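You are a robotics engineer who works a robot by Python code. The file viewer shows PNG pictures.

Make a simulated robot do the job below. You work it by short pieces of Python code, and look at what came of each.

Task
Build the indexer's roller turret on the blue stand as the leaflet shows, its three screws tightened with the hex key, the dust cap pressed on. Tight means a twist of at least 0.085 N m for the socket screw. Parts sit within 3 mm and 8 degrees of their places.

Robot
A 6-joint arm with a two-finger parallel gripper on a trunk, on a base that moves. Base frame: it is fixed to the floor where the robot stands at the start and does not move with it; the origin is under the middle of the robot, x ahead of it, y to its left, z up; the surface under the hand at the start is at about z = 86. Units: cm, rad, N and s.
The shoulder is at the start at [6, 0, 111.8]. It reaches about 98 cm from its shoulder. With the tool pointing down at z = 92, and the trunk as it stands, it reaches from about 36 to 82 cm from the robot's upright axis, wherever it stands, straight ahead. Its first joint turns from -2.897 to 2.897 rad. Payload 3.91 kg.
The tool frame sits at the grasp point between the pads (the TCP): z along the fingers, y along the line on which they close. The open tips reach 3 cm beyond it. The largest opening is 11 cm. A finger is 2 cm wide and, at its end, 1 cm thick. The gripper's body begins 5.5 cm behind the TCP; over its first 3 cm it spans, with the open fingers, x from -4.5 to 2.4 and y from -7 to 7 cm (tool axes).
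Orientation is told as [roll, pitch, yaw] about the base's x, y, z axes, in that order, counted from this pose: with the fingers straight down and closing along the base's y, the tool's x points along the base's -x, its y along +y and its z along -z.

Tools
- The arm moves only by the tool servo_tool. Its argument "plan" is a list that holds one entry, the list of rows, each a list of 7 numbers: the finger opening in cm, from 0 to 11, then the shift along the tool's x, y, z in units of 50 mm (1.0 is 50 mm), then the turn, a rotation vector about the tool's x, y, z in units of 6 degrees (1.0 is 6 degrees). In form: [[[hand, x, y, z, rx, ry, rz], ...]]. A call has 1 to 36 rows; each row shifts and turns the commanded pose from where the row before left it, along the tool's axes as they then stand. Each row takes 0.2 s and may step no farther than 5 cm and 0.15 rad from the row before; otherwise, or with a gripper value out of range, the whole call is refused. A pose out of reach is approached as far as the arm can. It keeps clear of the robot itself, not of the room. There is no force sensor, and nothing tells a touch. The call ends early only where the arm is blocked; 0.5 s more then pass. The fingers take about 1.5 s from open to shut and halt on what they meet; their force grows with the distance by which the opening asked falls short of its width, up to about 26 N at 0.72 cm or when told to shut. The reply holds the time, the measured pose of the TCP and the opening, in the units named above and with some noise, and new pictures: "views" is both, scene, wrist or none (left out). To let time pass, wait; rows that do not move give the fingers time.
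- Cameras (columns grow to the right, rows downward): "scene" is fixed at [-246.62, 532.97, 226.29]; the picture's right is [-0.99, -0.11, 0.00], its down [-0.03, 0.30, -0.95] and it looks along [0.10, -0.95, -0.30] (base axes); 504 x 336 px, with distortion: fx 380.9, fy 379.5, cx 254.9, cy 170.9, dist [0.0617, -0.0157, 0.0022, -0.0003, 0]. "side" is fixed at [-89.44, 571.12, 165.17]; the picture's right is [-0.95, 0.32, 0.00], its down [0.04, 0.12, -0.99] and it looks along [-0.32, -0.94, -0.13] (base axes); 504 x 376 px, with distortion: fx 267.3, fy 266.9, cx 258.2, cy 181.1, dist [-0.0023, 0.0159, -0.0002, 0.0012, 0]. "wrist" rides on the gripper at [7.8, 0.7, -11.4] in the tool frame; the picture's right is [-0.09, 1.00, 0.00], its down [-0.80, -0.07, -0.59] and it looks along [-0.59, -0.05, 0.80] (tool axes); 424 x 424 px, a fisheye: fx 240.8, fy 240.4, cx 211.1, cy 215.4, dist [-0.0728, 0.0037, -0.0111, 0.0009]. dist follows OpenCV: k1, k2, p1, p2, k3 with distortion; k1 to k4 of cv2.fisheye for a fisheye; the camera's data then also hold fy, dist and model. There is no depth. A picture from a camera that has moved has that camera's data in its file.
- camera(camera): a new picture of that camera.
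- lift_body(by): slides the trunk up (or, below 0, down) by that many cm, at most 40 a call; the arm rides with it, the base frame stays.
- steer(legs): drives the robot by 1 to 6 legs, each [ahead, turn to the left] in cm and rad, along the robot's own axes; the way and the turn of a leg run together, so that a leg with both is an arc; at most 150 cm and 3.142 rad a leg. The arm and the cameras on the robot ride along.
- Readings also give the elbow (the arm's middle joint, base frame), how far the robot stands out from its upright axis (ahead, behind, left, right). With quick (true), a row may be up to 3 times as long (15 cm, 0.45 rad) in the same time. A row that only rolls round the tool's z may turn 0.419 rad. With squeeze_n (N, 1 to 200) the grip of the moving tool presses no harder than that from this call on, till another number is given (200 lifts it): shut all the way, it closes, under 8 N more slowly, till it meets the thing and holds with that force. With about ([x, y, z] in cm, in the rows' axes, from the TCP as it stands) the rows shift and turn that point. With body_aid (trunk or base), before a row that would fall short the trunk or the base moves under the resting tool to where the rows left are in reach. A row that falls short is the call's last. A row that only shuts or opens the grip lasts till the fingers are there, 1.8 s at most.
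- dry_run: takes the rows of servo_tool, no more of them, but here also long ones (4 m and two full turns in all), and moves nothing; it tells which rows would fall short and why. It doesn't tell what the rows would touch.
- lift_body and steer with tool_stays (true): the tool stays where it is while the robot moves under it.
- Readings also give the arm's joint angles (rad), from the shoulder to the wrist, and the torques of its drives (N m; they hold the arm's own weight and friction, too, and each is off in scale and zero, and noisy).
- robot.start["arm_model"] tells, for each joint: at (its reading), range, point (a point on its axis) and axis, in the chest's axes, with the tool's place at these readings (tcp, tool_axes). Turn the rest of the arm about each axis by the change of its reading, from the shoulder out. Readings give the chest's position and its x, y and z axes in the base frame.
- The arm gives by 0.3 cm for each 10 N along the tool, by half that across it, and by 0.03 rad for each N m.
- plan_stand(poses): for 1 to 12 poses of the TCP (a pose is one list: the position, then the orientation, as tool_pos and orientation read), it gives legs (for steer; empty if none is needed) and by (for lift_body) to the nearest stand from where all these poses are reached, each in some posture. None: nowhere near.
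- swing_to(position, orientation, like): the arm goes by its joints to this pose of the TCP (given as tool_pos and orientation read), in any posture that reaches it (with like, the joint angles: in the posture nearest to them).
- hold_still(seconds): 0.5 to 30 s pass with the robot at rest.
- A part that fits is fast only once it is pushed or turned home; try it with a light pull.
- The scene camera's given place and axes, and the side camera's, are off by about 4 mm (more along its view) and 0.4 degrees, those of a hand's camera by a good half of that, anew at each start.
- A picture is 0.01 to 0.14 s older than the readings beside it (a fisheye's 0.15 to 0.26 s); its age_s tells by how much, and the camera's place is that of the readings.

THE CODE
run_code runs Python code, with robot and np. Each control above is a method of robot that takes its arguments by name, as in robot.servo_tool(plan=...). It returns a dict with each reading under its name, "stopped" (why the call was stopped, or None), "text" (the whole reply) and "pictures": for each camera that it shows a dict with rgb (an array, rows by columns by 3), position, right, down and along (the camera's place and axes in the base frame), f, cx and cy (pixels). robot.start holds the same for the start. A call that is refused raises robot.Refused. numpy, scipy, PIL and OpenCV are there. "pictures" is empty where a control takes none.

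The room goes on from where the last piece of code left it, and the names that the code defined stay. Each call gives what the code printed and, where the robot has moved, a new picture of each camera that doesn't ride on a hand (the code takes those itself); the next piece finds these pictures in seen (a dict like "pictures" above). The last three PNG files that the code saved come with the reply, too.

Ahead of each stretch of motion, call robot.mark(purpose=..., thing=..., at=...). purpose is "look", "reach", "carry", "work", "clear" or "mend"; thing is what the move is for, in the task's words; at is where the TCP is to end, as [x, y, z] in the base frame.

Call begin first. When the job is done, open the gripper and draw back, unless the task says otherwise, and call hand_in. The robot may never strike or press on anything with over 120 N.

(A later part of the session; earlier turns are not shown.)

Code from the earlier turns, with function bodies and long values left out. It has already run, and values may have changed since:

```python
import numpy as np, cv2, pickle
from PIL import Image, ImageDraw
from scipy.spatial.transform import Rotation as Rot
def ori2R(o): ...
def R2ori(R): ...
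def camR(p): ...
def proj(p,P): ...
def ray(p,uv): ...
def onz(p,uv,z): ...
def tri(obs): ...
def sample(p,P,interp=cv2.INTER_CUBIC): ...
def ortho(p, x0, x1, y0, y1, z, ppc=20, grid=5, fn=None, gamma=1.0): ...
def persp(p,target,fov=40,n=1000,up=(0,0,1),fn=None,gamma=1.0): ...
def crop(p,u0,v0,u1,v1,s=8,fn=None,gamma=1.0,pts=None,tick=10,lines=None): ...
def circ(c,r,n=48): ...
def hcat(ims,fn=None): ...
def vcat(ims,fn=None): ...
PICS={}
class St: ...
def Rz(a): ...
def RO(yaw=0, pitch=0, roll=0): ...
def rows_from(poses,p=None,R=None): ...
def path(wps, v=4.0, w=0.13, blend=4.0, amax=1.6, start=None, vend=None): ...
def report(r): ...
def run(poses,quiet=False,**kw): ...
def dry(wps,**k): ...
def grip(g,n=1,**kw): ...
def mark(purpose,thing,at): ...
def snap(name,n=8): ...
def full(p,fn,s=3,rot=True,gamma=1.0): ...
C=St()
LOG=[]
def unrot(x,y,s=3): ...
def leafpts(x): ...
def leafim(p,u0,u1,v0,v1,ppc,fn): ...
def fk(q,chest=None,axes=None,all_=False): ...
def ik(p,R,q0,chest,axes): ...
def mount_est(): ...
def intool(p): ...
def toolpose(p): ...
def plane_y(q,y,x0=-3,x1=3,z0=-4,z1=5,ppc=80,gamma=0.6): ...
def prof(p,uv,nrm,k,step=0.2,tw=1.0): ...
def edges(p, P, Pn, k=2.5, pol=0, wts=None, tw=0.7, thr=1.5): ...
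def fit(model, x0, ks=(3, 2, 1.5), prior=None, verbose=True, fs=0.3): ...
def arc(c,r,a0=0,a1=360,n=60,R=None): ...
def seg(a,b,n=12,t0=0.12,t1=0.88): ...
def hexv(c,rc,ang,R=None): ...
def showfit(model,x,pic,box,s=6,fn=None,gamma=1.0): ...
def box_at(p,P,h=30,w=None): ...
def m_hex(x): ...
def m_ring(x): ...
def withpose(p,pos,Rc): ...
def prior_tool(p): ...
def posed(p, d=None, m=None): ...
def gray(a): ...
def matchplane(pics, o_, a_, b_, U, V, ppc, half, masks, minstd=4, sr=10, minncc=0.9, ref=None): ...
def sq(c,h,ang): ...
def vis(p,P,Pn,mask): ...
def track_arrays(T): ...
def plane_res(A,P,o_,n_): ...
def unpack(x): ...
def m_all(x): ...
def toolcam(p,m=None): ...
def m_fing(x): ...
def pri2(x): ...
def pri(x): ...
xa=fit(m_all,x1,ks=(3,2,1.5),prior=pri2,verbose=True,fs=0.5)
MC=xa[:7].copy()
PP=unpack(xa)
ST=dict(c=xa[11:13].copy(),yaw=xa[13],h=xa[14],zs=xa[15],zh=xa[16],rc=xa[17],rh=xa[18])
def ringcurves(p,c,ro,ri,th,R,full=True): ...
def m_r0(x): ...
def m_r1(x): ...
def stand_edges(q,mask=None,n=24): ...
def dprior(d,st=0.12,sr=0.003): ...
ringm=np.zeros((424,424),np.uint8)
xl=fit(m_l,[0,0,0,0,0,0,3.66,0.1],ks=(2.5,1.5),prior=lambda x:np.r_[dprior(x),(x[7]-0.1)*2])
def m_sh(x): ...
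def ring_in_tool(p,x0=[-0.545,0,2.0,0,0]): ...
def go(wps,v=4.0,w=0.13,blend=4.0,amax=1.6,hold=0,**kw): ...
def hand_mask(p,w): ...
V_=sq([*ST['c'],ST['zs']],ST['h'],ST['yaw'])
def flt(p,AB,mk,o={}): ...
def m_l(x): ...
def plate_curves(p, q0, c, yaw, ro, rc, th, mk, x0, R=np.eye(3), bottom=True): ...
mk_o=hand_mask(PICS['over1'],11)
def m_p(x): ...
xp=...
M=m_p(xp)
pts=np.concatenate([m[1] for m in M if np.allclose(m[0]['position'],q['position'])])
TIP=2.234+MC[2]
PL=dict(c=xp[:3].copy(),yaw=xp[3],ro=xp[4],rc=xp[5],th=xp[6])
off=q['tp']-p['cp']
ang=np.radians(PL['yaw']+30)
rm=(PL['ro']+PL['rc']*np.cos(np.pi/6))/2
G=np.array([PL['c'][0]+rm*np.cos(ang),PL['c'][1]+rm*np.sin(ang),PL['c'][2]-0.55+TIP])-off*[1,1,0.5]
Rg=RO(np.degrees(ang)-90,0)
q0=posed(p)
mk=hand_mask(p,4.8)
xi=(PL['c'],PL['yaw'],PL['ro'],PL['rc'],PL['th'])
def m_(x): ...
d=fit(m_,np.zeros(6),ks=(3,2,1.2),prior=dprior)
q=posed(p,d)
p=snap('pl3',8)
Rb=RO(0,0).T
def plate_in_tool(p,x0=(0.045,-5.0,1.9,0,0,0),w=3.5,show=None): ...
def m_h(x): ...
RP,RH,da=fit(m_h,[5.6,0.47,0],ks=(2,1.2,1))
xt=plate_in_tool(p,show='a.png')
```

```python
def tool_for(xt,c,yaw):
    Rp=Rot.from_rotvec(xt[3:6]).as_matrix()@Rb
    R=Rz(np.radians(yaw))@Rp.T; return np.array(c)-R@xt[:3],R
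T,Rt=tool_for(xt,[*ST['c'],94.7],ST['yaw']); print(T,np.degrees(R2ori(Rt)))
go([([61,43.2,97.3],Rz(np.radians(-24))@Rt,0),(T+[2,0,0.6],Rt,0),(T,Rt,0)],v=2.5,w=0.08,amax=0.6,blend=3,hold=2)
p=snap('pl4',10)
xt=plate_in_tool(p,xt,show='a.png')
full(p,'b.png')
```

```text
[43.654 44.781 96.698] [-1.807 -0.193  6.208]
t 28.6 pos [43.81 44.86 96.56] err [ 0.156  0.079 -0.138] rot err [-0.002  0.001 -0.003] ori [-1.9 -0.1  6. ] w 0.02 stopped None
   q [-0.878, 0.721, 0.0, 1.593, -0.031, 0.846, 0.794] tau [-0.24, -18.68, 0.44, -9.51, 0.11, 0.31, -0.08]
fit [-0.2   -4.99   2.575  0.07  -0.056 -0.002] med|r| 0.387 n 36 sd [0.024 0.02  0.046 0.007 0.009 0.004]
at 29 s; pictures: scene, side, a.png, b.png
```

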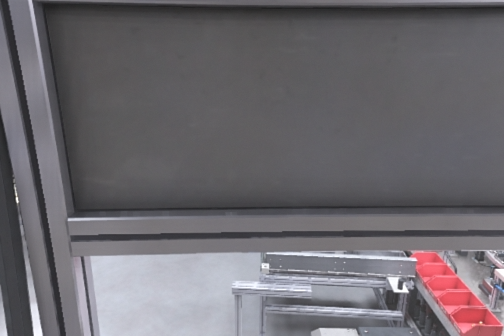

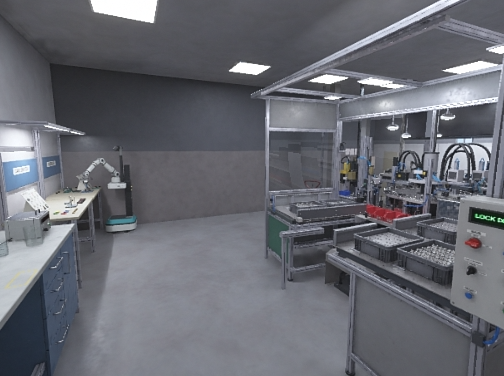

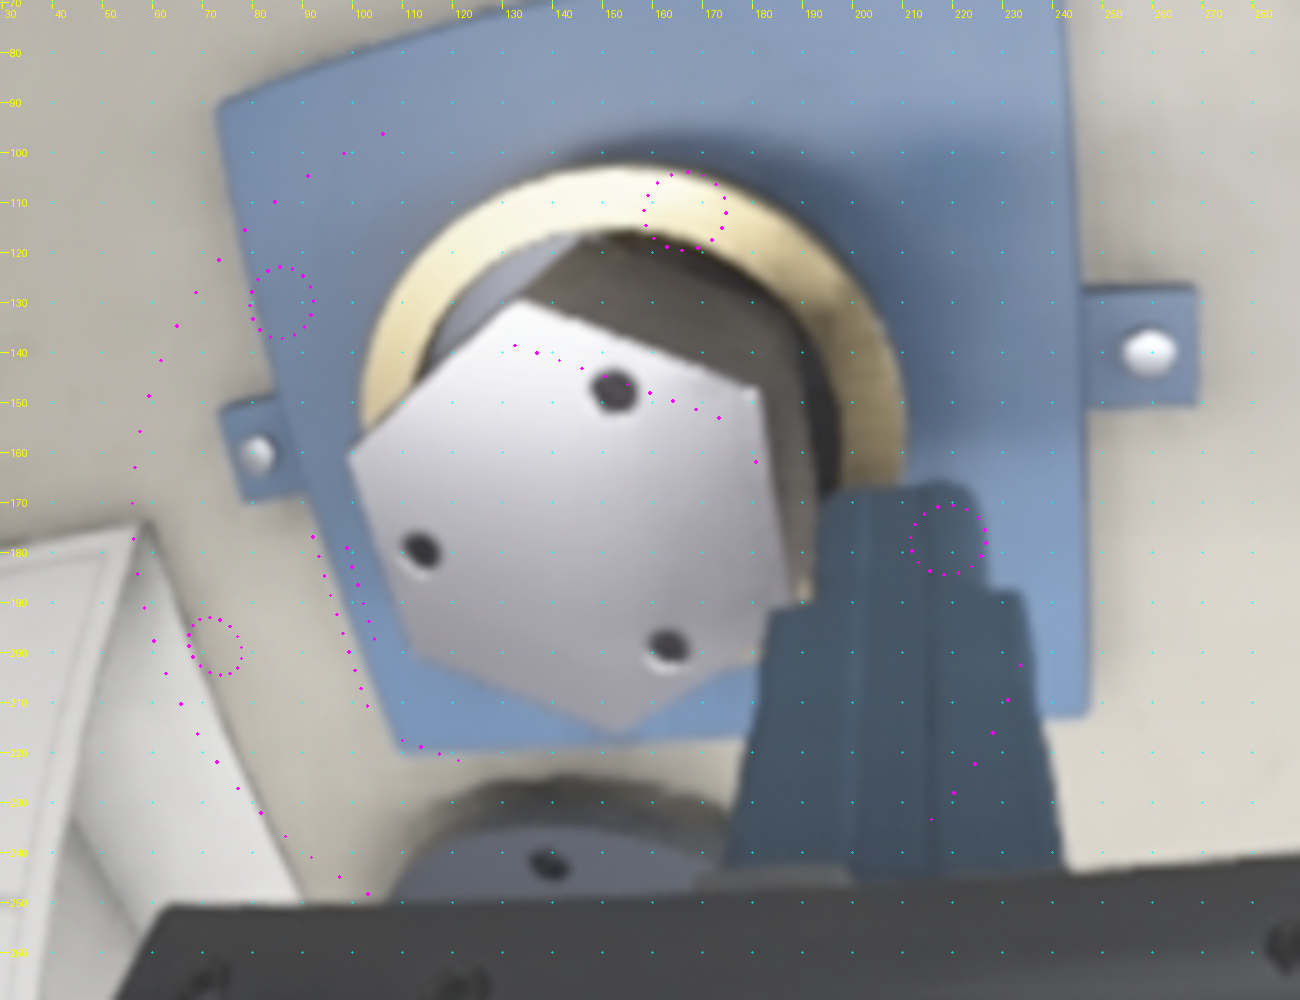

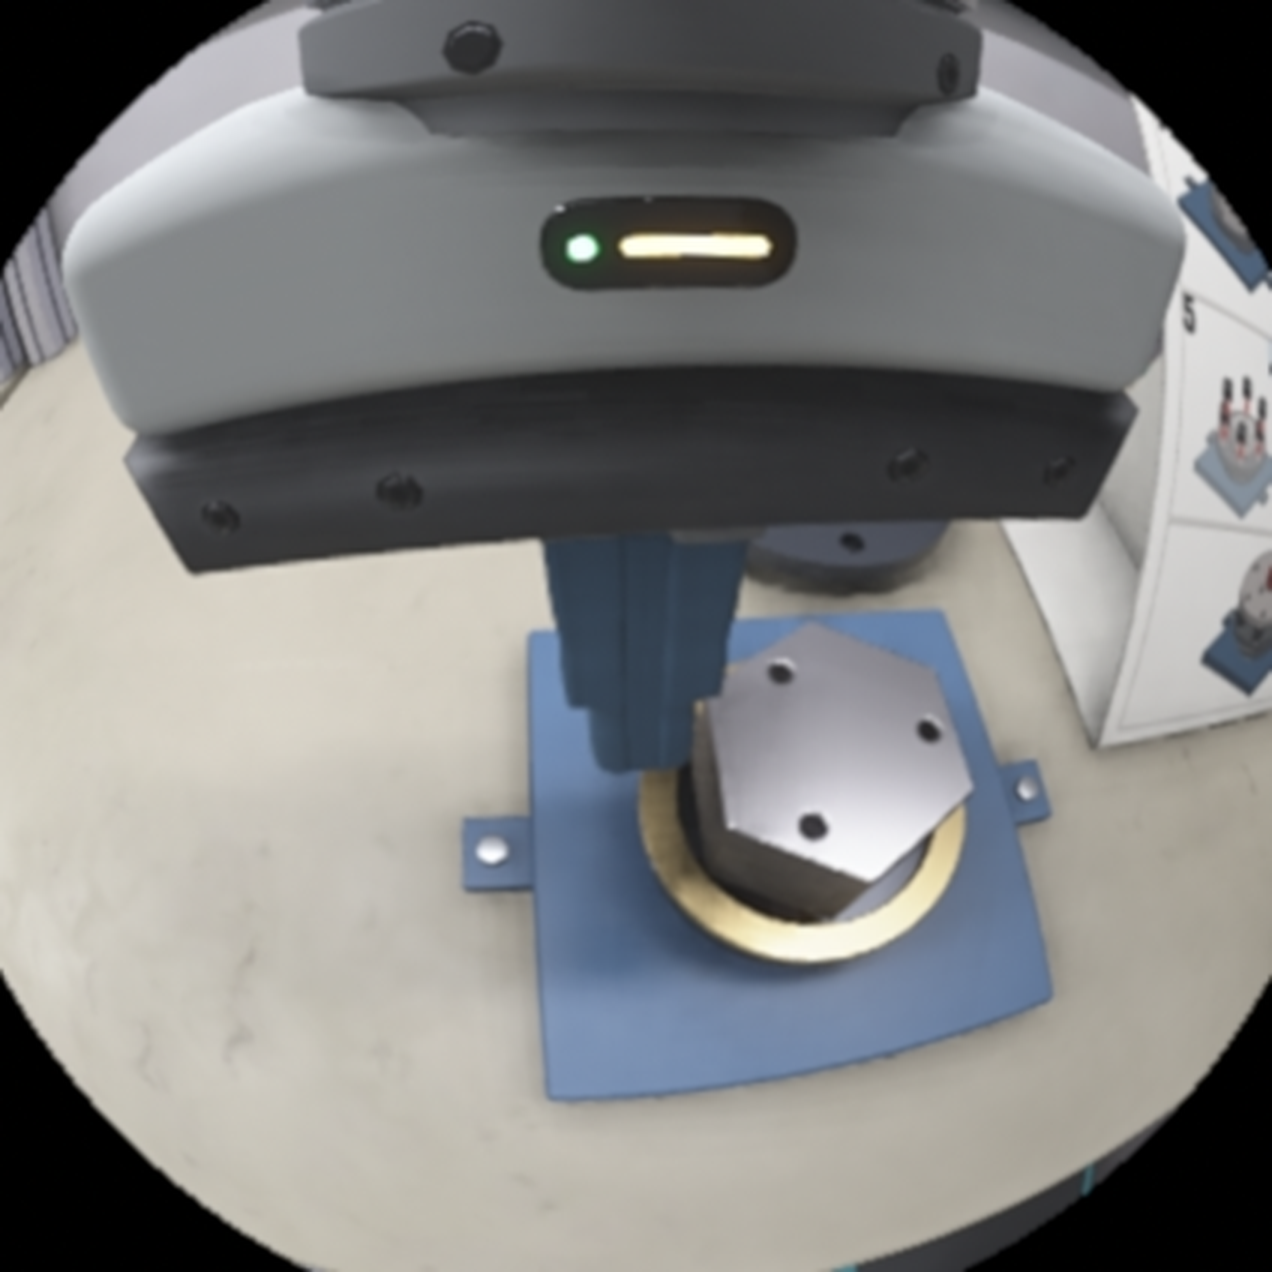

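```python
def plane_x(q,x,y0=-4,y1=4,z0=-3.5,z1=3.5,ppc=80,gamma=0.6):
    Y,Z=np.meshgrid(np.arange(y0,y1,1/ppc),np.arange(z0,z1,1/ppc))
    A=sample(q,np.stack([np.full_like(Y,x),Y,Z],-1)); A=(255*(A/255.)**gamma).astype(np.uint8)
    im=Image.fromarray(A); d=ImageDraw.Draw(im,'RGBA')
    for y in np.arange(np.ceil(y0),y1,.5): d.line([((y-y0)*ppc,0),((y-y0)*ppc,im.height)],fill=(0,255,255,70)); d.text(((y-y0)*ppc+2,2),str(y),fill=(255,255,0))
    for z in np.arange(np.ceil(z0),z1,.5): d.line([(0,(z-z0)*ppc),(im.width,(z-z0)*ppc)],fill=(0,255,255,70)); d.text((2,(z-z0)*ppc),str(z),fill=(255,255,0))
    return im
hcat([plane_x(toolcam(PICS['pl4']),1.0,-2.5,2.5,ppc=100),plane_x(toolcam(PICS['pl1']),1.0,-4.5,4.5,ppc=100)],'a.png')
for L in LOG: print(L['t'],L['q'],L['tau'],L['w'])
q=posed(PICS['pl4']); ortho(q,48,66,29,47,88.5,ppc=40,grid=1,fn='b.png')
```

```text
2.3 [-0.157 -0.086  0.     2.265 -0.138  0.36   0.204] [ -0.7   -6.28  -0.06 -10.37  -0.04  -0.49  -0.1 ] 11.0
5.2 [-0.873  0.496  0.     1.419 -0.134  1.107  0.824] [  0.3  -17.26  -0.17 -10.44  -0.01  -0.03  -0.15] 11.0
8.7 [-0.096  0.281  0.     2.409  0.005  0.456 -0.031] [ -1.4  -10.48   0.2   -5.31  -0.1    0.22  -0.09] 11.0
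10.0 [-0.093  0.482  0.     2.419  0.005  0.243 -0.038] [ -0.01 -12.55   0.14  -3.83  -0.03   0.17  -0.11] 11.0
11.1 [-0.091  0.483  0.     2.419  0.005  0.243 -0.038] [ -0.81 -11.96   0.65  -3.92  -0.01   0.18  -0.09] 9.56
14.5 [-0.817  0.588  0.     1.768  0.002  0.787  0.709] [ -0.77 -17.85   0.14  -8.83   0.08   0.07  -0.16] 9.56
15.6 [-0.812  0.653  0.     1.758  0.002  0.737  0.703] [ -0.81 -18.93   0.45  -8.13   0.1    0.06  -0.07] 9.56
16.7 [-0.81   0.675  0.     1.759  0.002  0.71   0.703] [ -1.35 -18.65   0.43  -8.59   0.14   0.4   -0.06] 9.56
17.7 [-0.812  0.721  0.     1.761  0.002  0.663  0.705] [ -0.69 -18.8    0.71  -8.58   0.06   0.28  -0.09] 9.56
18.5 [-0.813  0.717  0.     1.765 -0.003  0.66   0.709] [ -0.98 -18.02   0.8   -8.18   0.09   0.28  -0.1 ] 11.01
21.0 [-0.651  0.976  0.     1.016 -0.002  1.155  1.061] [ -0.72 -23.08   0.77  -9.83   0.08   0.04  -0.07] 4.96
23.1 [-0.642  1.114  0.     0.979  0.     1.051  1.045] [ -0.69 -24.18   0.72  -9.65   0.09   0.13  -0.11] 4.76
24.1 [-0.642  1.115  0.     0.976  0.     1.054  1.045] [ -1.33 -23.62  -0.01 -10.46   0.05  -0.05  -0.04] 3.53
25.6 [-0.642  1.075  0.     0.986  0.002  1.079  1.045] [ -1.15 -26.64   0.46 -13.28  -0.05   0.14   0.  ] 3.61
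28.6 [-0.878  0.721  0.     1.593 -0.031  0.846  0.794] [ -0.24 -18.68   0.44  -9.51   0.11   0.31  -0.08] 0.02
at 29 s; pictures: a.png, b.png
```

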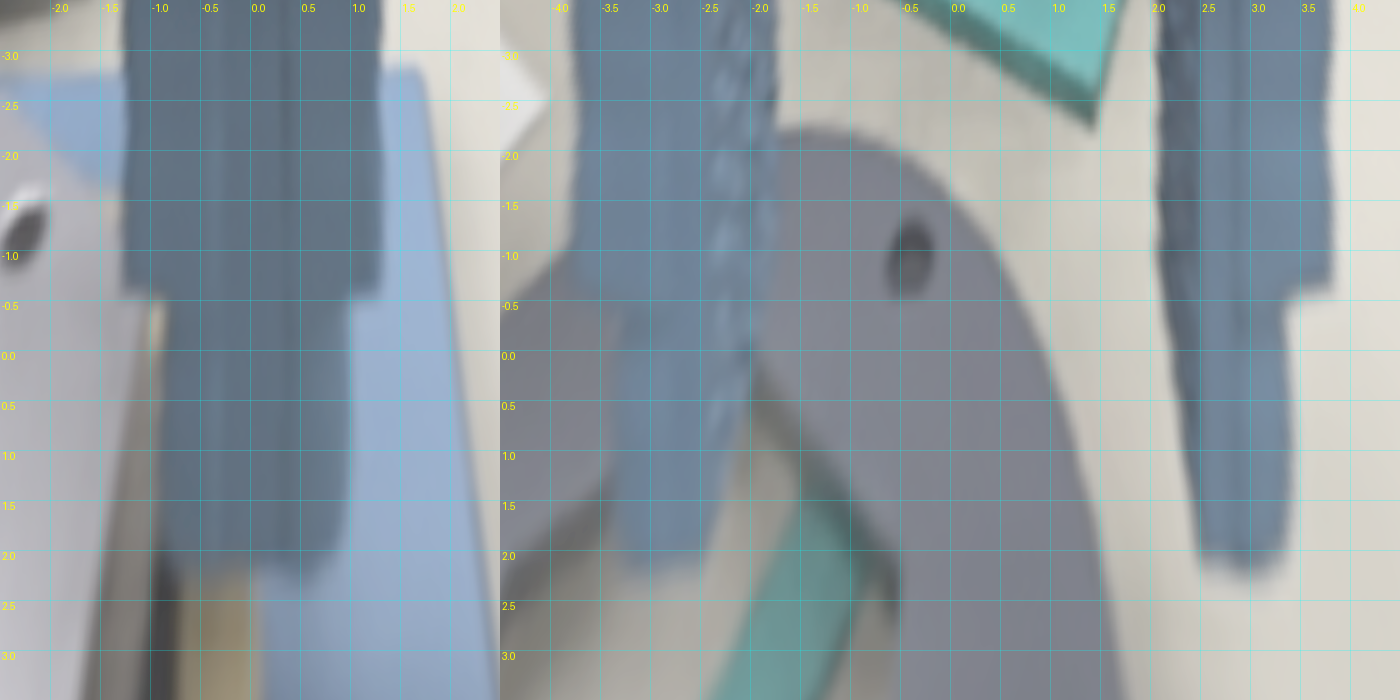

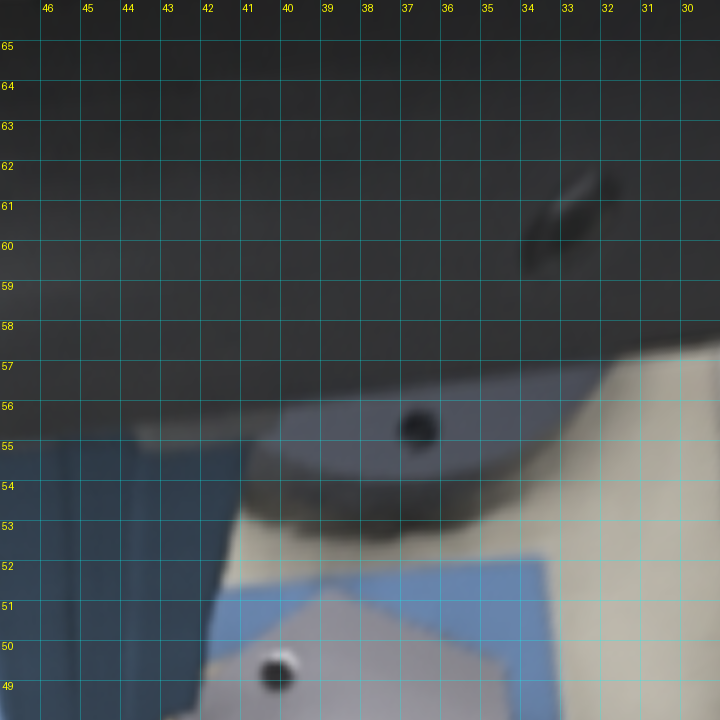

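```python
mark('mend','dark plate with hex bore',[60.75,37.1,89.9])
go([([50,42,97],RO(-5,0),2.8),([60.75,37.1,94],RO(-24,0),2.8)],blend=5,hold=2)
p=snap('pl5',10); q0=posed(p); mk=hand_mask(p,2.8)
ortho(q0,52,70,28,46,88.49,ppc=50,grid=1,fn='a.png')
full(p,'b.png')
```

```text
t 30.5 pos [60.88 37.09 93.85] err [ 0.13 -0.01 -0.15] rot err [ 0.002  0.    -0.003] ori [  0.1   0.1 -24.2] w 2.81 stopped None
   q [-0.595, 0.916, 0.0, 1.285, 0.002, 0.937, 1.016] tau [-1.15, -21.99, -0.06, -9.05, -0.03, 0.09, -0.07]
at 31 s; pictures: scene, side, a.png, b.png
```

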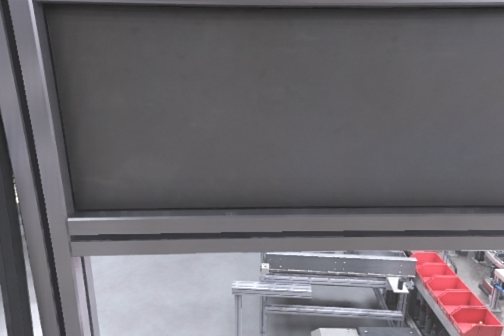

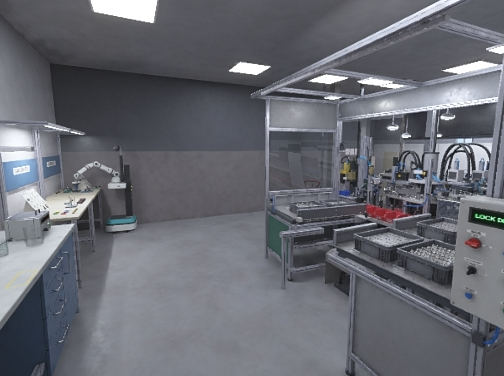

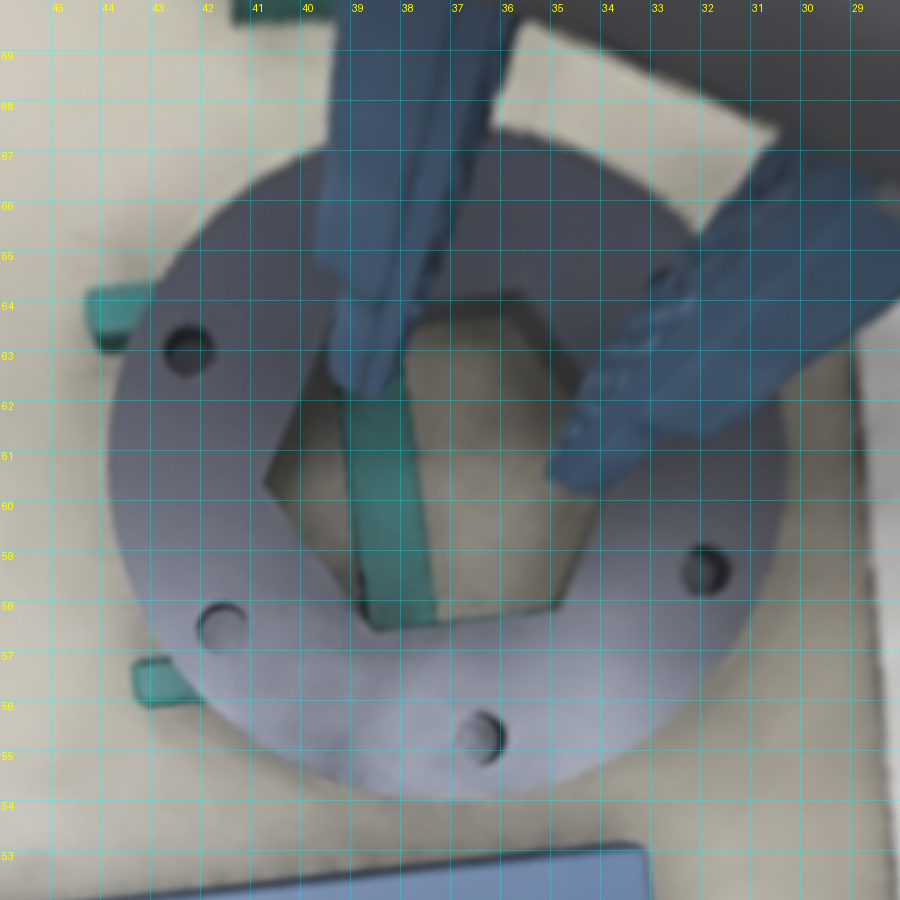

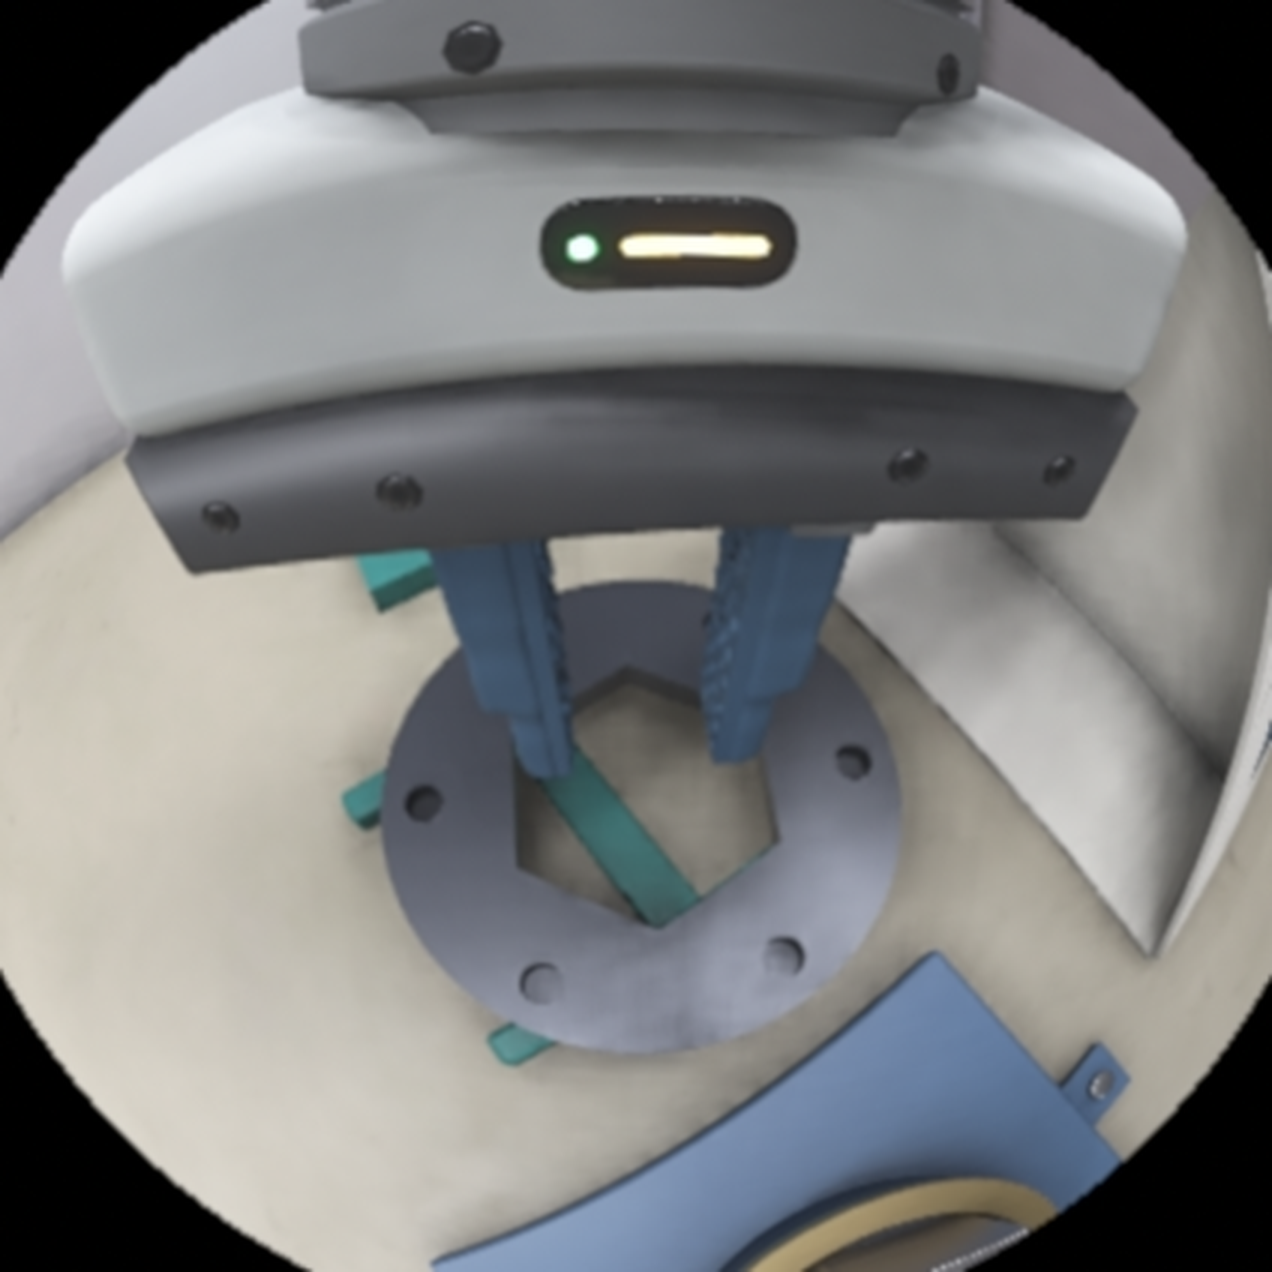

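```python
xt=plate_in_tool(p,(0,0,5.45,0,0,-0.02),w=2.8)
cW=C.p+C.R@xt[:3]; Rw=C.R@Rot.from_rotvec(xt[3:6]).as_matrix()@Rb; yw=np.degrees(np.arctan2(Rw[1,0],Rw[0,0])); print(cW,yw)
G=cW+[0,0,TIP-1.1]; Rg=RO(yw,0)
go([(G,Rg,3.4)],v=1.5,amax=0.8)
grip(6.5,2)
p=snap('pl6',8); xt6=plate_in_tool(p,(0,0,TIP-1.1,0,0,0),w=4.5)
go([(C.p+[0,0,0.7],None,6.5)],v=0.5,amax=0.5,hold=2)
p=snap('pl7',8); xt7=plate_in_tool(p,xt6,w=4.5,show='a.png')
```

```text
fit [ 0.052 -0.05   5.378  0.003  0.005 -0.018] med|r| 0.129 n 137 sd [0.006 0.006 0.011 0.003 0.003 0.001]
[60.683 37.076 88.622] -22.98519598482467
t 31.8 pos [60.72 37.15 89.92] err [ 0.037  0.074 -0.075] rot err [ 0.002 -0.001  0.001] ori [  0.1   0.  -22.9] w 3.39 stopped None
   q [-0.595, 0.974, 0.0, 1.288, 0.0, 0.878, 0.997] tau [-1.07, -22.18, 0.48, -9.4, 0.04, 0.22, -0.04]
t 37.1 pos [60.73 37.15 89.89] err [ 0.047  0.074 -0.105] rot err [ 0.002 -0.001  0.001] ori [  0.1   0.  -22.9] w 4.54 stopped None
   q [-0.595, 0.976, 0.0, 1.286, 0.0, 0.878, 0.997] tau [-1.16, -21.77, 0.59, -9.67, 0.04, 0.1, -0.06]
fit [-0.02   0.002  1.401  0.002  0.002  0.005] med|r| 0.092 n 101 sd [0.004 0.006 0.008 0.002 0.002 0.001]
t 41.3 pos [60.82 37.17 90.38] err [ 0.137  0.094 -0.315] rot err [ 0.002 -0.001  0.001] ori [  0.1   0.  -22.9] w 4.54 stopped None
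   q [-0.595, 0.967, 0.0, 1.29, 0.0, 0.883, 0.997] tau [-1.08, -26.47, 0.6, -12.02, -0.04, 0.11, -0.06]
fit [-0.02   0.001  1.399  0.001  0.001  0.005] med|r| 0.099 n 103 sd [0.004 0.006 0.008 0.003 0.002 0.001]
at 43 s; pictures: scene, side, a.png
```

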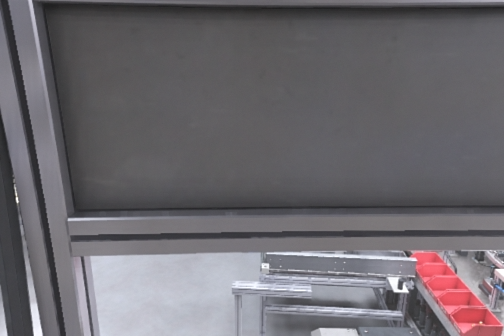

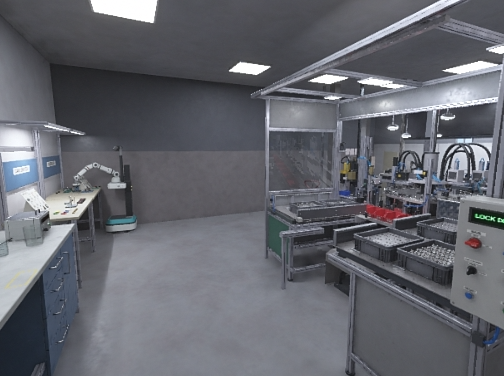

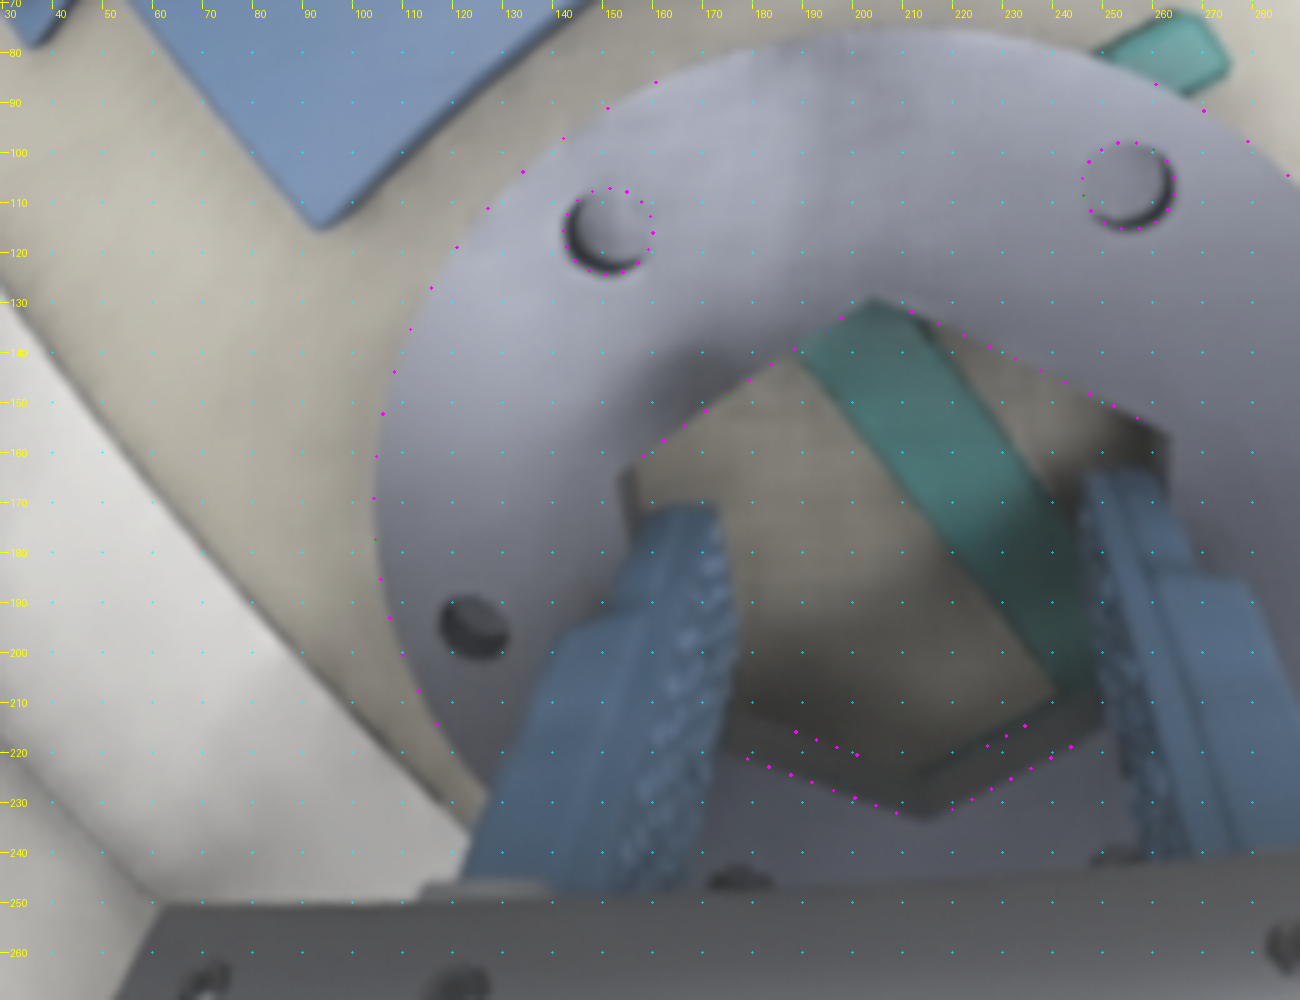

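```python
nm=['over1','hub1','hub2','hub3','hub5','pl4','pl1','pl5']
wd=dict(over1=11,hub1=9.56,hub2=9.56,hub3=9.56,hub5=11,pl4=0,pl1=5,pl5=2.8)
stale=dict(over1=2,hub1=2,hub2=2,hub3=2,hub5=1,pl4=1,pl1=1,pl5=1)
def cylmask(q,c,r,z0,z1,m,grow=2):
    pts=np.r_[circ([c[0],c[1],z0],r),circ([c[0],c[1],z1],r)]; uv=proj(q,pts); uv=uv[np.abs(uv-212).max(1)<600]
    t=np.zeros((424,424),np.uint8)
    if len(uv)>2: cv2.fillConvexPoly(t,cv2.convexHull(uv.round().astype(np.int32)),1); t=cv2.dilate(t,np.ones((2*grow+1,)*2,np.uint8))
    return m&(t==0)
SEL={}
for n in nm:
    p=PICS[n]; q0=PP.get(n) or posed(p); m=hand_mask(p,wd[n])
    if n in('hub1','hub2','hub3'): m&=ringm==0
    ms=cylmask(q0,ST['c'],4.8,87.4,90,m); ms=cylmask(q0,ST['c'],3.8,90,93,ms)
    V_=sq([*ST['c'],ST['zs']],ST['h'],ST['yaw']); H=hexv([*ST['c'],ST['zh']],ST['rc'],ST['yaw']); sel=[]
    for i in range(4):
        A,B=seg(V_[i],V_[i+1],24,.04,.96); nn=(V_[i]+V_[i+1])/2-np.r_[ST['c'],ST['zs']]; nn/=np.linalg.norm(nn)
        f=(q0['position']-A)@nn/np.linalg.norm(q0['position']-A,axis=1)
        ok=vis(q0,A,B,ms)&((f<0.01)|(f>0.25))
        if i in (0,2): ok&=np.abs(np.linspace(.04,.96,24)-.5)>0.1
        sel.append(('s',i,ok,f.mean()>0.1))
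    for i in range(6):
        A,B=seg(H[i],H[i+1],12); nn=(H[i]+H[i+1])/2-np.r_[ST['c'],ST['zh']]; nn/=np.linalg.norm(nn)
        f=(q0['position']-A)@nn/np.linalg.norm(q0['position']-A,axis=1)
        sel.append(('h',i,vis(q0,A,B,m),f.mean()>0.02))
    SEL[n]=sel
def m_st(x):
    cx,cy,yaw,h,zs,zh,rc,rt,rh=x[:9]; V_=sq([cx,cy,zs],h,yaw); out=[]
    for j,n in enumerate(nm):
        q=posed(PICS[n],x[9+6*j:15+6*j])
        for kind,i,ok,fac in SEL[n]:
            if not ok.any(): continue
            if kind=='s': A,B=seg(V_[i],V_[i+1],24,.04,.96); out.append((q,A[ok],B[ok],{} if fac else dict(wts=(-1,0,1))))
            else:
                H=hexv([cx,cy,zh],rt if fac else rc,yaw); A,B=seg(H[i],H[i+1],12); out.append((q,A[ok],B[ok],dict(thr=3)))
        t=np.radians(yaw+np.array([-90,30,150]))
        for tt in t:
            A,B=arc([cx+rh*np.cos(tt),cy+rh*np.sin(tt),zh],0.33,0,360,12)
    return out
def pr_st(x): return np.concatenate([dprior(x[9+6*j:15+6*j],0.06*stale[n],0.002*stale[n]) for j,n in enumerate(nm)])
x0=np.r_[ST['c'],ST['yaw'],ST['h'],ST['zs'],ST['zh'],ST['rc'],ST['rc'],ST['rh'],np.zeros(6*len(nm))]
x0[9:15]=xa[31:37]; x0[15:21]=xa[49:55]; x0[21:27]=xl[:6]
xs2=fit(m_st,x0,ks=(3,2,1.2),prior=lambda x:np.r_[pr_st(x),x[8]-2.42],verbose=False)
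print(xs2[:9]); print(xs2[9:].reshape(-1,6))
for j,n in enumerate(nm):
    q=posed(PICS[n],xs2[9+6*j:15+6*j]); print(n,q['tp']-PICS[n]['cp'],1000*Rot.from_matrix(q['tR']@PICS[n]['cR'].T).as_rotvec())
q=posed(PICS['pl4'],xs2[39:45]); pts=np.concatenate([m[1] for m in m_st(xs2) if np.allclose(m[0]['position'],q['position'])])
crop(q,60,50,280,230,6,'a.png',pts=pts)
```

```text
[44.31  39.759  6.163  7.996 87.292 92.832  3.714  3.643  2.42 ]
[[ 0.305 -0.088  0.108  0.008 -0.004 -0.   ]
 [ 0.036  0.018 -0.073 -0.    -0.001  0.   ]
 [-0.009  0.03   0.09  -0.001 -0.001 -0.   ]
 [ 0.016 -0.043  0.     0.003 -0.    -0.001]
 [-0.015 -0.015 -0.047  0.002 -0.004  0.   ]
 [ 0.019 -0.059  0.002  0.003 -0.001 -0.   ]
 [-0.024  0.081  0.028 -0.002  0.001  0.   ]
 [-0.003  0.09  -0.013  0.    -0.    -0.002]]
over1 [ 0.33  -0.066  0.098] [ 6.394 -2.637 -3.134]
hub1 [ 0.103  0.018 -0.112] [-2.156  0.887  0.359]
hub2 [0.033 0.016 0.068] [-2.098 -0.005 -0.024]
hub3 [ 0.101 -0.005 -0.015] [ 1.85   1.484 -0.417]
hub5 [ 0.025  0.039 -0.062] [ 0.428 -5.154  0.2  ]
pl4 [ 0.128 -0.01  -0.061] [ 2.493 -1.006 -2.176]
pl1 [ 0.043  0.108 -0.012] [-5.899  2.052 -0.546]
pl5 [ 0.057  0.079 -0.066] [ 1.417 -1.013 -4.44 ]
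at 43 s; pictures: a.png
```

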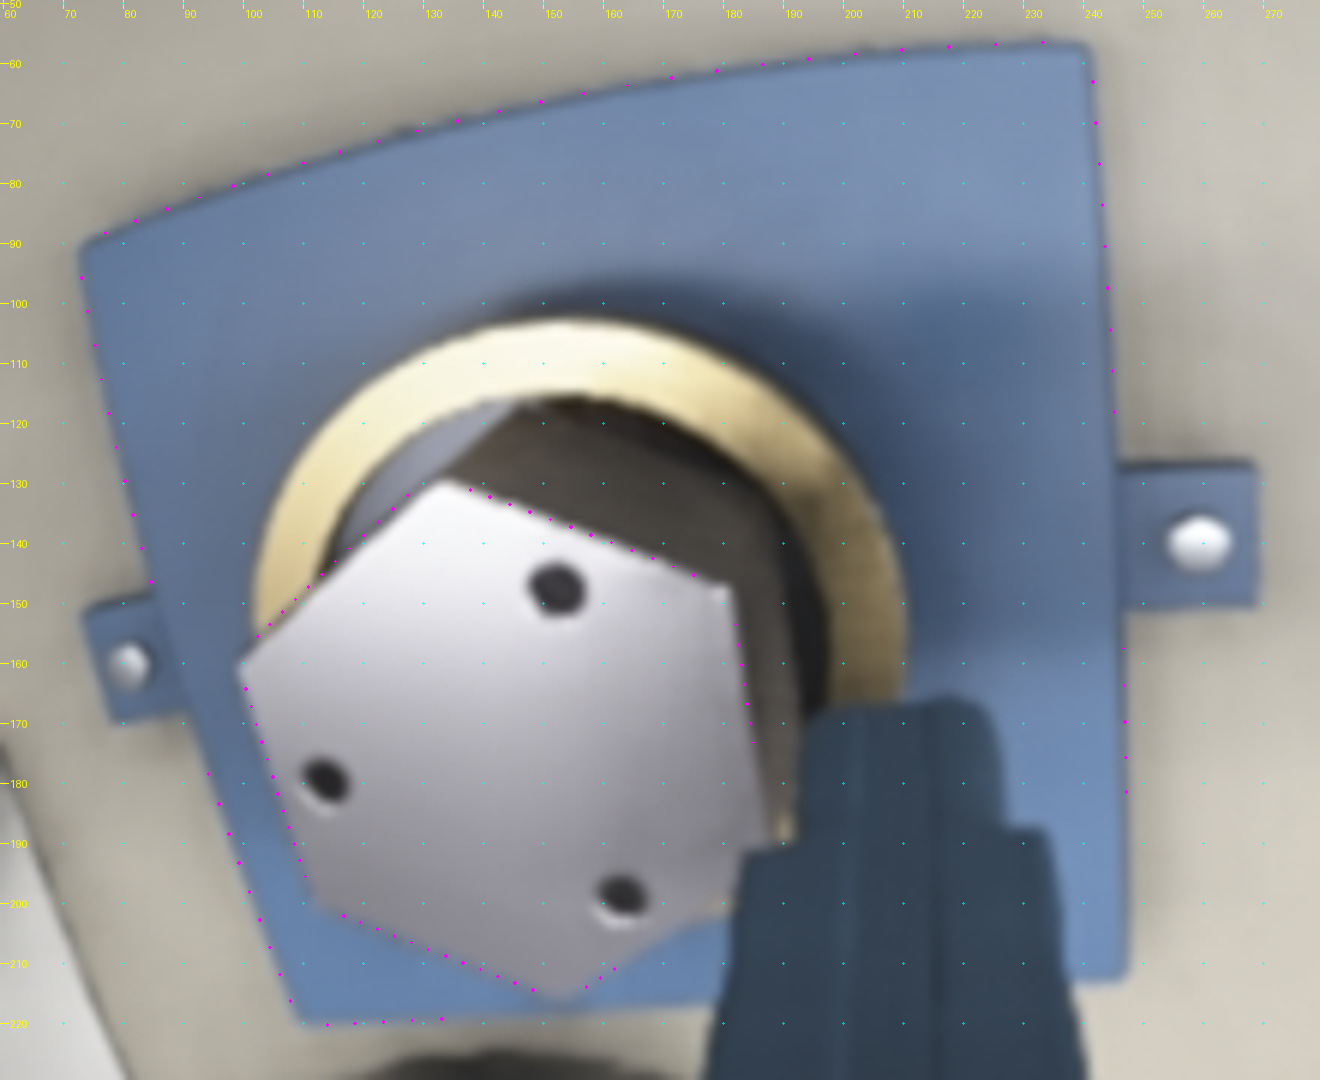

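```python
ST.update(c=xs2[:2].copy(),yaw=xs2[2],h=8.0,zs=xs2[4],zh=92.89,rc=3.68); ZT=86.29
T,Rt=tool_for(xt7,[*ST['c'],ST['zh']+1.07+0.5],ST['yaw']); Rt=RO(np.degrees(R2ori(Rt))[2],0); T=T+[-0.1,-0.05,0.28]; print(T)
mark('carry','dark plate with hex bore',T-[0,0,0.5])
go([([60,37.2,97.0],RO(-20,0),6.5),(T+[2.5,-0.3,0.8],Rt,6.5),(T,Rt,6.5)],v=2.5,w=0.08,amax=0.6,blend=3,hold=2)
p=snap('pl8',8)
xt8=plate_in_tool(p,xt7,w=4.5)
q=posed(p); H=hexv([*ST['c'],ST['zh']],ST['rc'],ST['yaw']); V_=sq([*ST['c'],ST['zs']],ST['h'],ST['yaw'])
crop(q,90,40,330,260,5,'a.png',pts=np.concatenate([seg(H[i],H[i+1],6,0,1)[0] for i in range(6)]+[seg(V_[i],V_[i+1],12,0,1)[0] for i in range(4)]),gamma=0.8)
```

```text
[44.188 39.704 96.139]
t 45.9 pos [44.37 39.92 95.7 ] err [ 0.182  0.216 -0.439] rot err [ 0.001 -0.002 -0.   ] ori [ 0.1 -0.1  6.4] w 4.54 stopped None
   q [-0.806, 0.658, 0.0, 1.745, -0.003, 0.737, 0.696] tau [-0.55, -21.15, 0.81, -11.59, 0.12, 0.3, -0.07]
fit [-0.017  0.003  1.406  0.002  0.001  0.004] med|r| 0.129 n 101 sd [0.004 0.007 0.008 0.003 0.002 0.001]
at 47 s; pictures: scene, side, a.png
```

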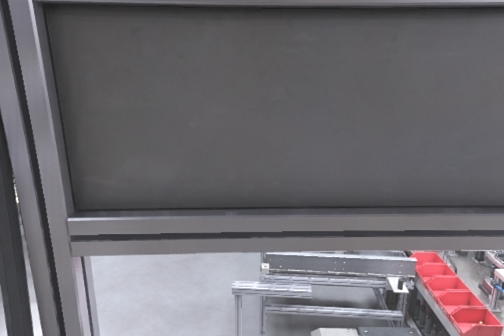

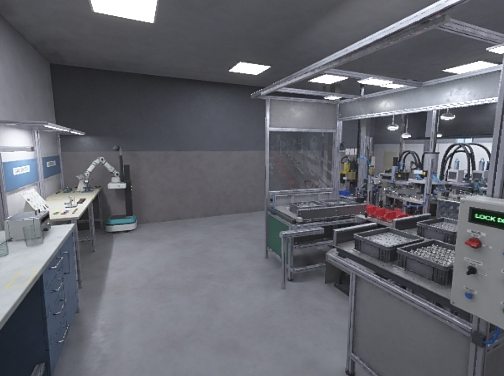

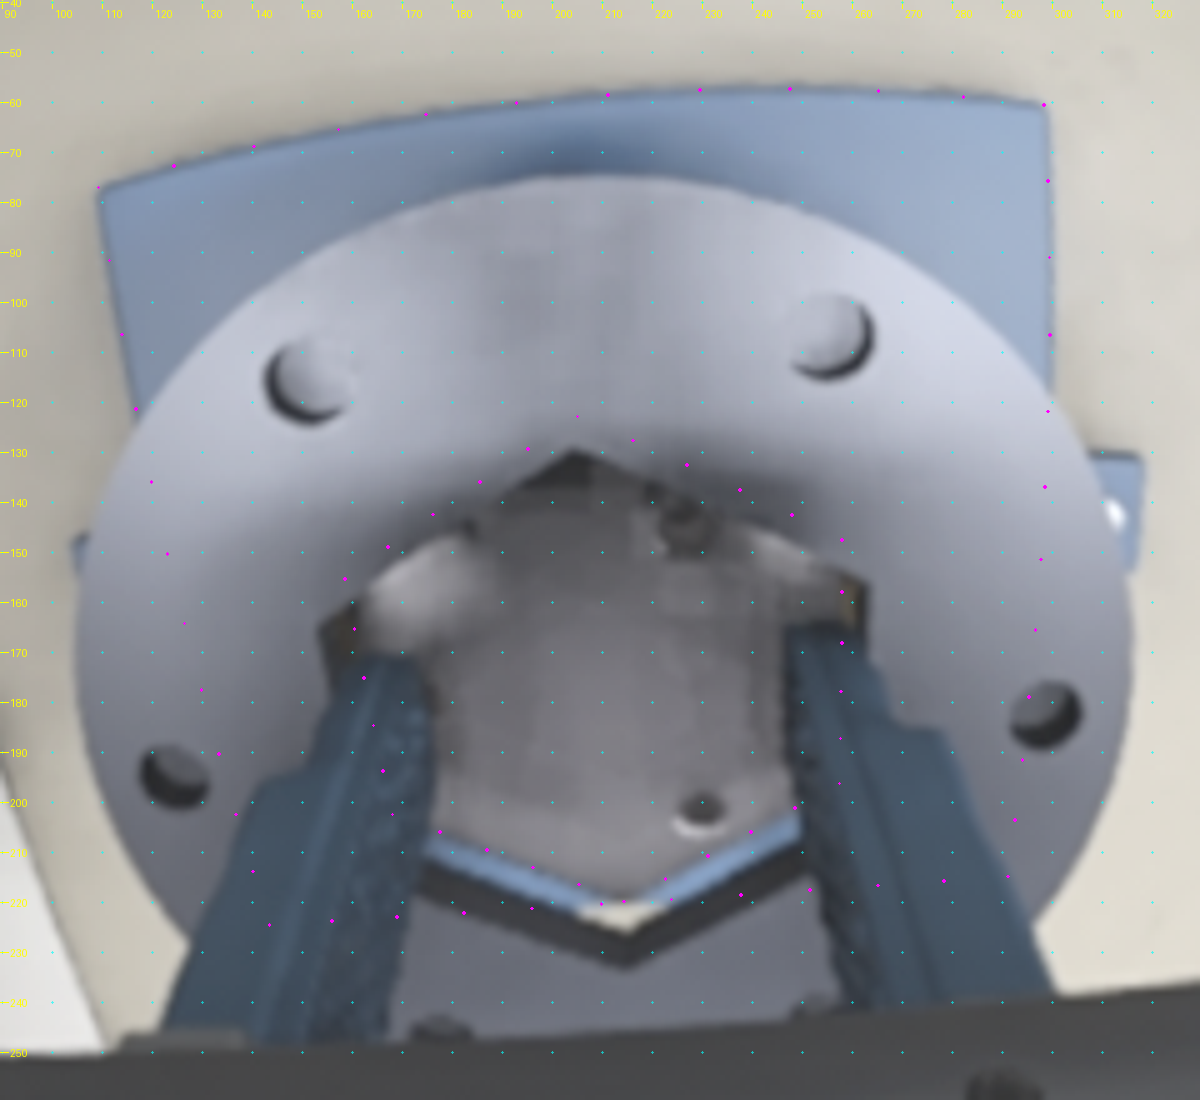

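```python
def stand_sel(q0,ms):
    V_=sq([*ST['c'],ST['zs']],ST['h'],ST['yaw']); out=[]
    for i in range(4):
        A,B=seg(V_[i],V_[i+1],30,.03,.97); nn=(V_[i]+V_[i+1])/2-np.r_[ST['c'],ST['zs']]; nn/=np.linalg.norm(nn)
        f=(q0['position']-A)@nn/np.linalg.norm(q0['position']-A,axis=1)
        ok=vis(q0,A,B,ms)&((f<0.02)|(f>0.25))
        if i in (0,2): ok&=np.abs(np.linspace(.03,.97,30)-.5)>0.1
        if ok.any(): out.append((A[ok],B[ok],{} if f.mean()>0.1 else dict(wts=(-1,0,1))))
    return out
def localize(p,curves,d0=None,st=0.12,sr=0.003,ks=(2.5,1.5,1.2),verbose=True):
    d=fit(lambda x:[(posed(p,x),A,B,o_) for A,B,o_ in curves],np.zeros(6) if d0 is None else d0,ks=ks,prior=lambda x:dprior(x,st,sr),verbose=verbose)
    q=posed(p,d); q['d']=d; q['curves']=curves; return q
def plate_check(p,xt):
    q0=posed(p); c=q0['tp']+q0['tR']@xt[:3]
    ms=cylmask(q0,c,PL['ro'],c[2]-1,c[2],hand_mask(p,4.5))
    H=hexv([*ST['c'],ST['zh']],ST['rc'],ST['yaw'])
    cv_=stand_sel(q0,ms)+[(*seg(H[0],H[1],12,.1,.7),dict(wts=(-1,0,1),pol=0)),(*seg(H[5],H[6],12,.3,.9),dict(wts=(-1,0,1)))]
    q=localize(p,cv_,ks=(1.5,1.2,1))
    c=q['tp']+q['tR']@xt[:3]; Rw=q['tR']@Rot.from_rotvec(xt[3:6]).as_matrix()@Rb
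    print('plate centre err',c[:2]-ST['c'],'gap',c[2]-1-ST['zh'],'yaw err',np.degrees(np.arctan2(Rw[1,0],Rw[0,0]))-ST['yaw'],'tilt',Rw[:,2],'tool-cmd',q['tp']-p['cp'])
    return q,c,Rw
q,c,Rw=plate_check(p,xt8)
Hb=hexv(c-[0,0,PL['th']],PL['rc'],np.degrees(np.arctan2(Rw[1,0],Rw[0,0])))
crop(q,160,180,270,245,10,'a.png',pts=np.concatenate([A for A,B,o_ in q['curves']]+[seg(Hb[i],Hb[i+1],8,0,1)[0] for i in range(6)]),gamma=0.7)
```

```text
fit [ 0.018 -0.012 -0.128 -0.001 -0.002 -0.002] med|r| 0.079 n 77 sd [0.038 0.02  0.023 0.002 0.004 0.001]
plate centre err [-0.012 -0.007] gap 0.488908080269141 yaw err -0.10865420178518015 tilt [-0.003  0.002  1.   ] tool-cmd [ 0.088  0.043 -0.354]
at 47 s; pictures: a.png
```

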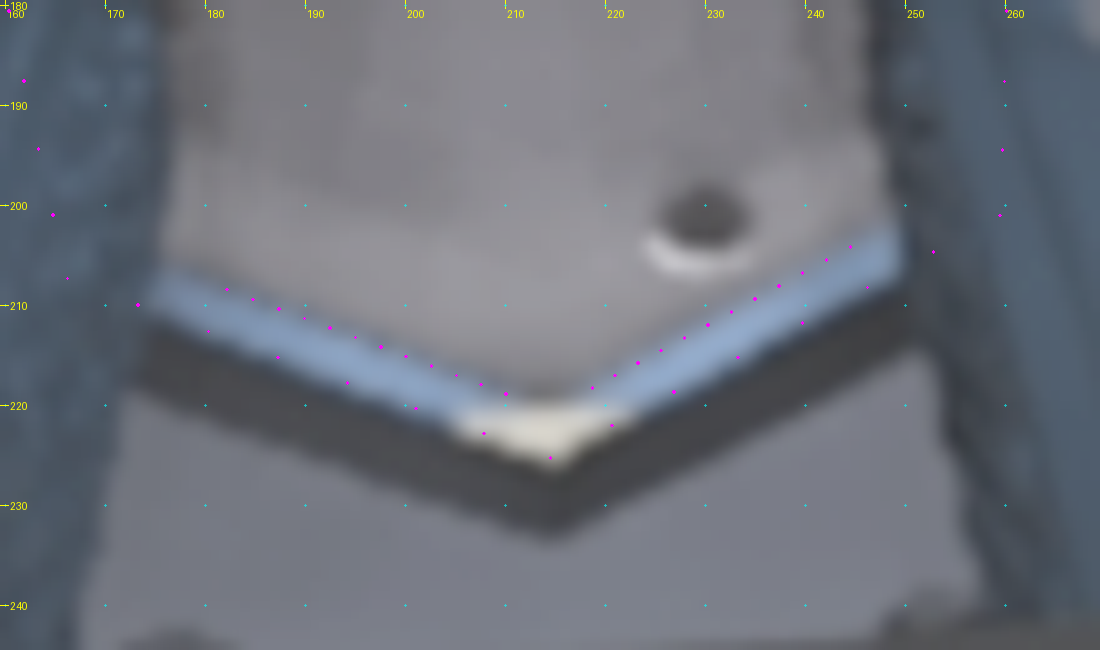

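```python
go([(C.p+[0.01,0.005,-0.5],Rz(np.radians(0.1))@C.R,6.5)],v=0.25,amax=0.3,hold=2)
p=snap('pl9',8); xt9=plate_in_tool(p,xt8,w=4.5)
q,c,Rw=plate_check(p,xt9)
hcat([crop(q,160,180,270,245,6,gamma=0.7),crop(q,140,115,280,180,5,gamma=0.6)],'a.png')
```

```text
t 50.3 pos [44.2  39.92 95.64] err [0.002 0.211 0.001] rot err [ 0.001 -0.004 -0.002] ori [ 0.1 -0.2  6.4] w 4.53 stopped None
   q [-0.805, 0.66, 0.0, 1.744, -0.003, 0.735, 0.696] tau [-0.44, -16.47, 0.51, -6.24, -0.01, 0.75, -0.15]
fit [-0.017  0.001  1.409  0.001  0.     0.004] med|r| 0.135 n 103 sd [0.004 0.007 0.008 0.003 0.002 0.001]
fit [ 0.043 -0.02   0.064  0.001 -0.001 -0.002] med|r| 0.075 n 77 sd [0.03  0.019 0.019 0.002 0.003 0.001]
plate centre err [0.014 0.001] gap 0.42369393865551785 yaw err -0.1050418361986507 tilt [-0.004 -0.     1.   ] tool-cmd [0.103 0.046 0.083]
at 52 s; pictures: scene, side, a.png
```

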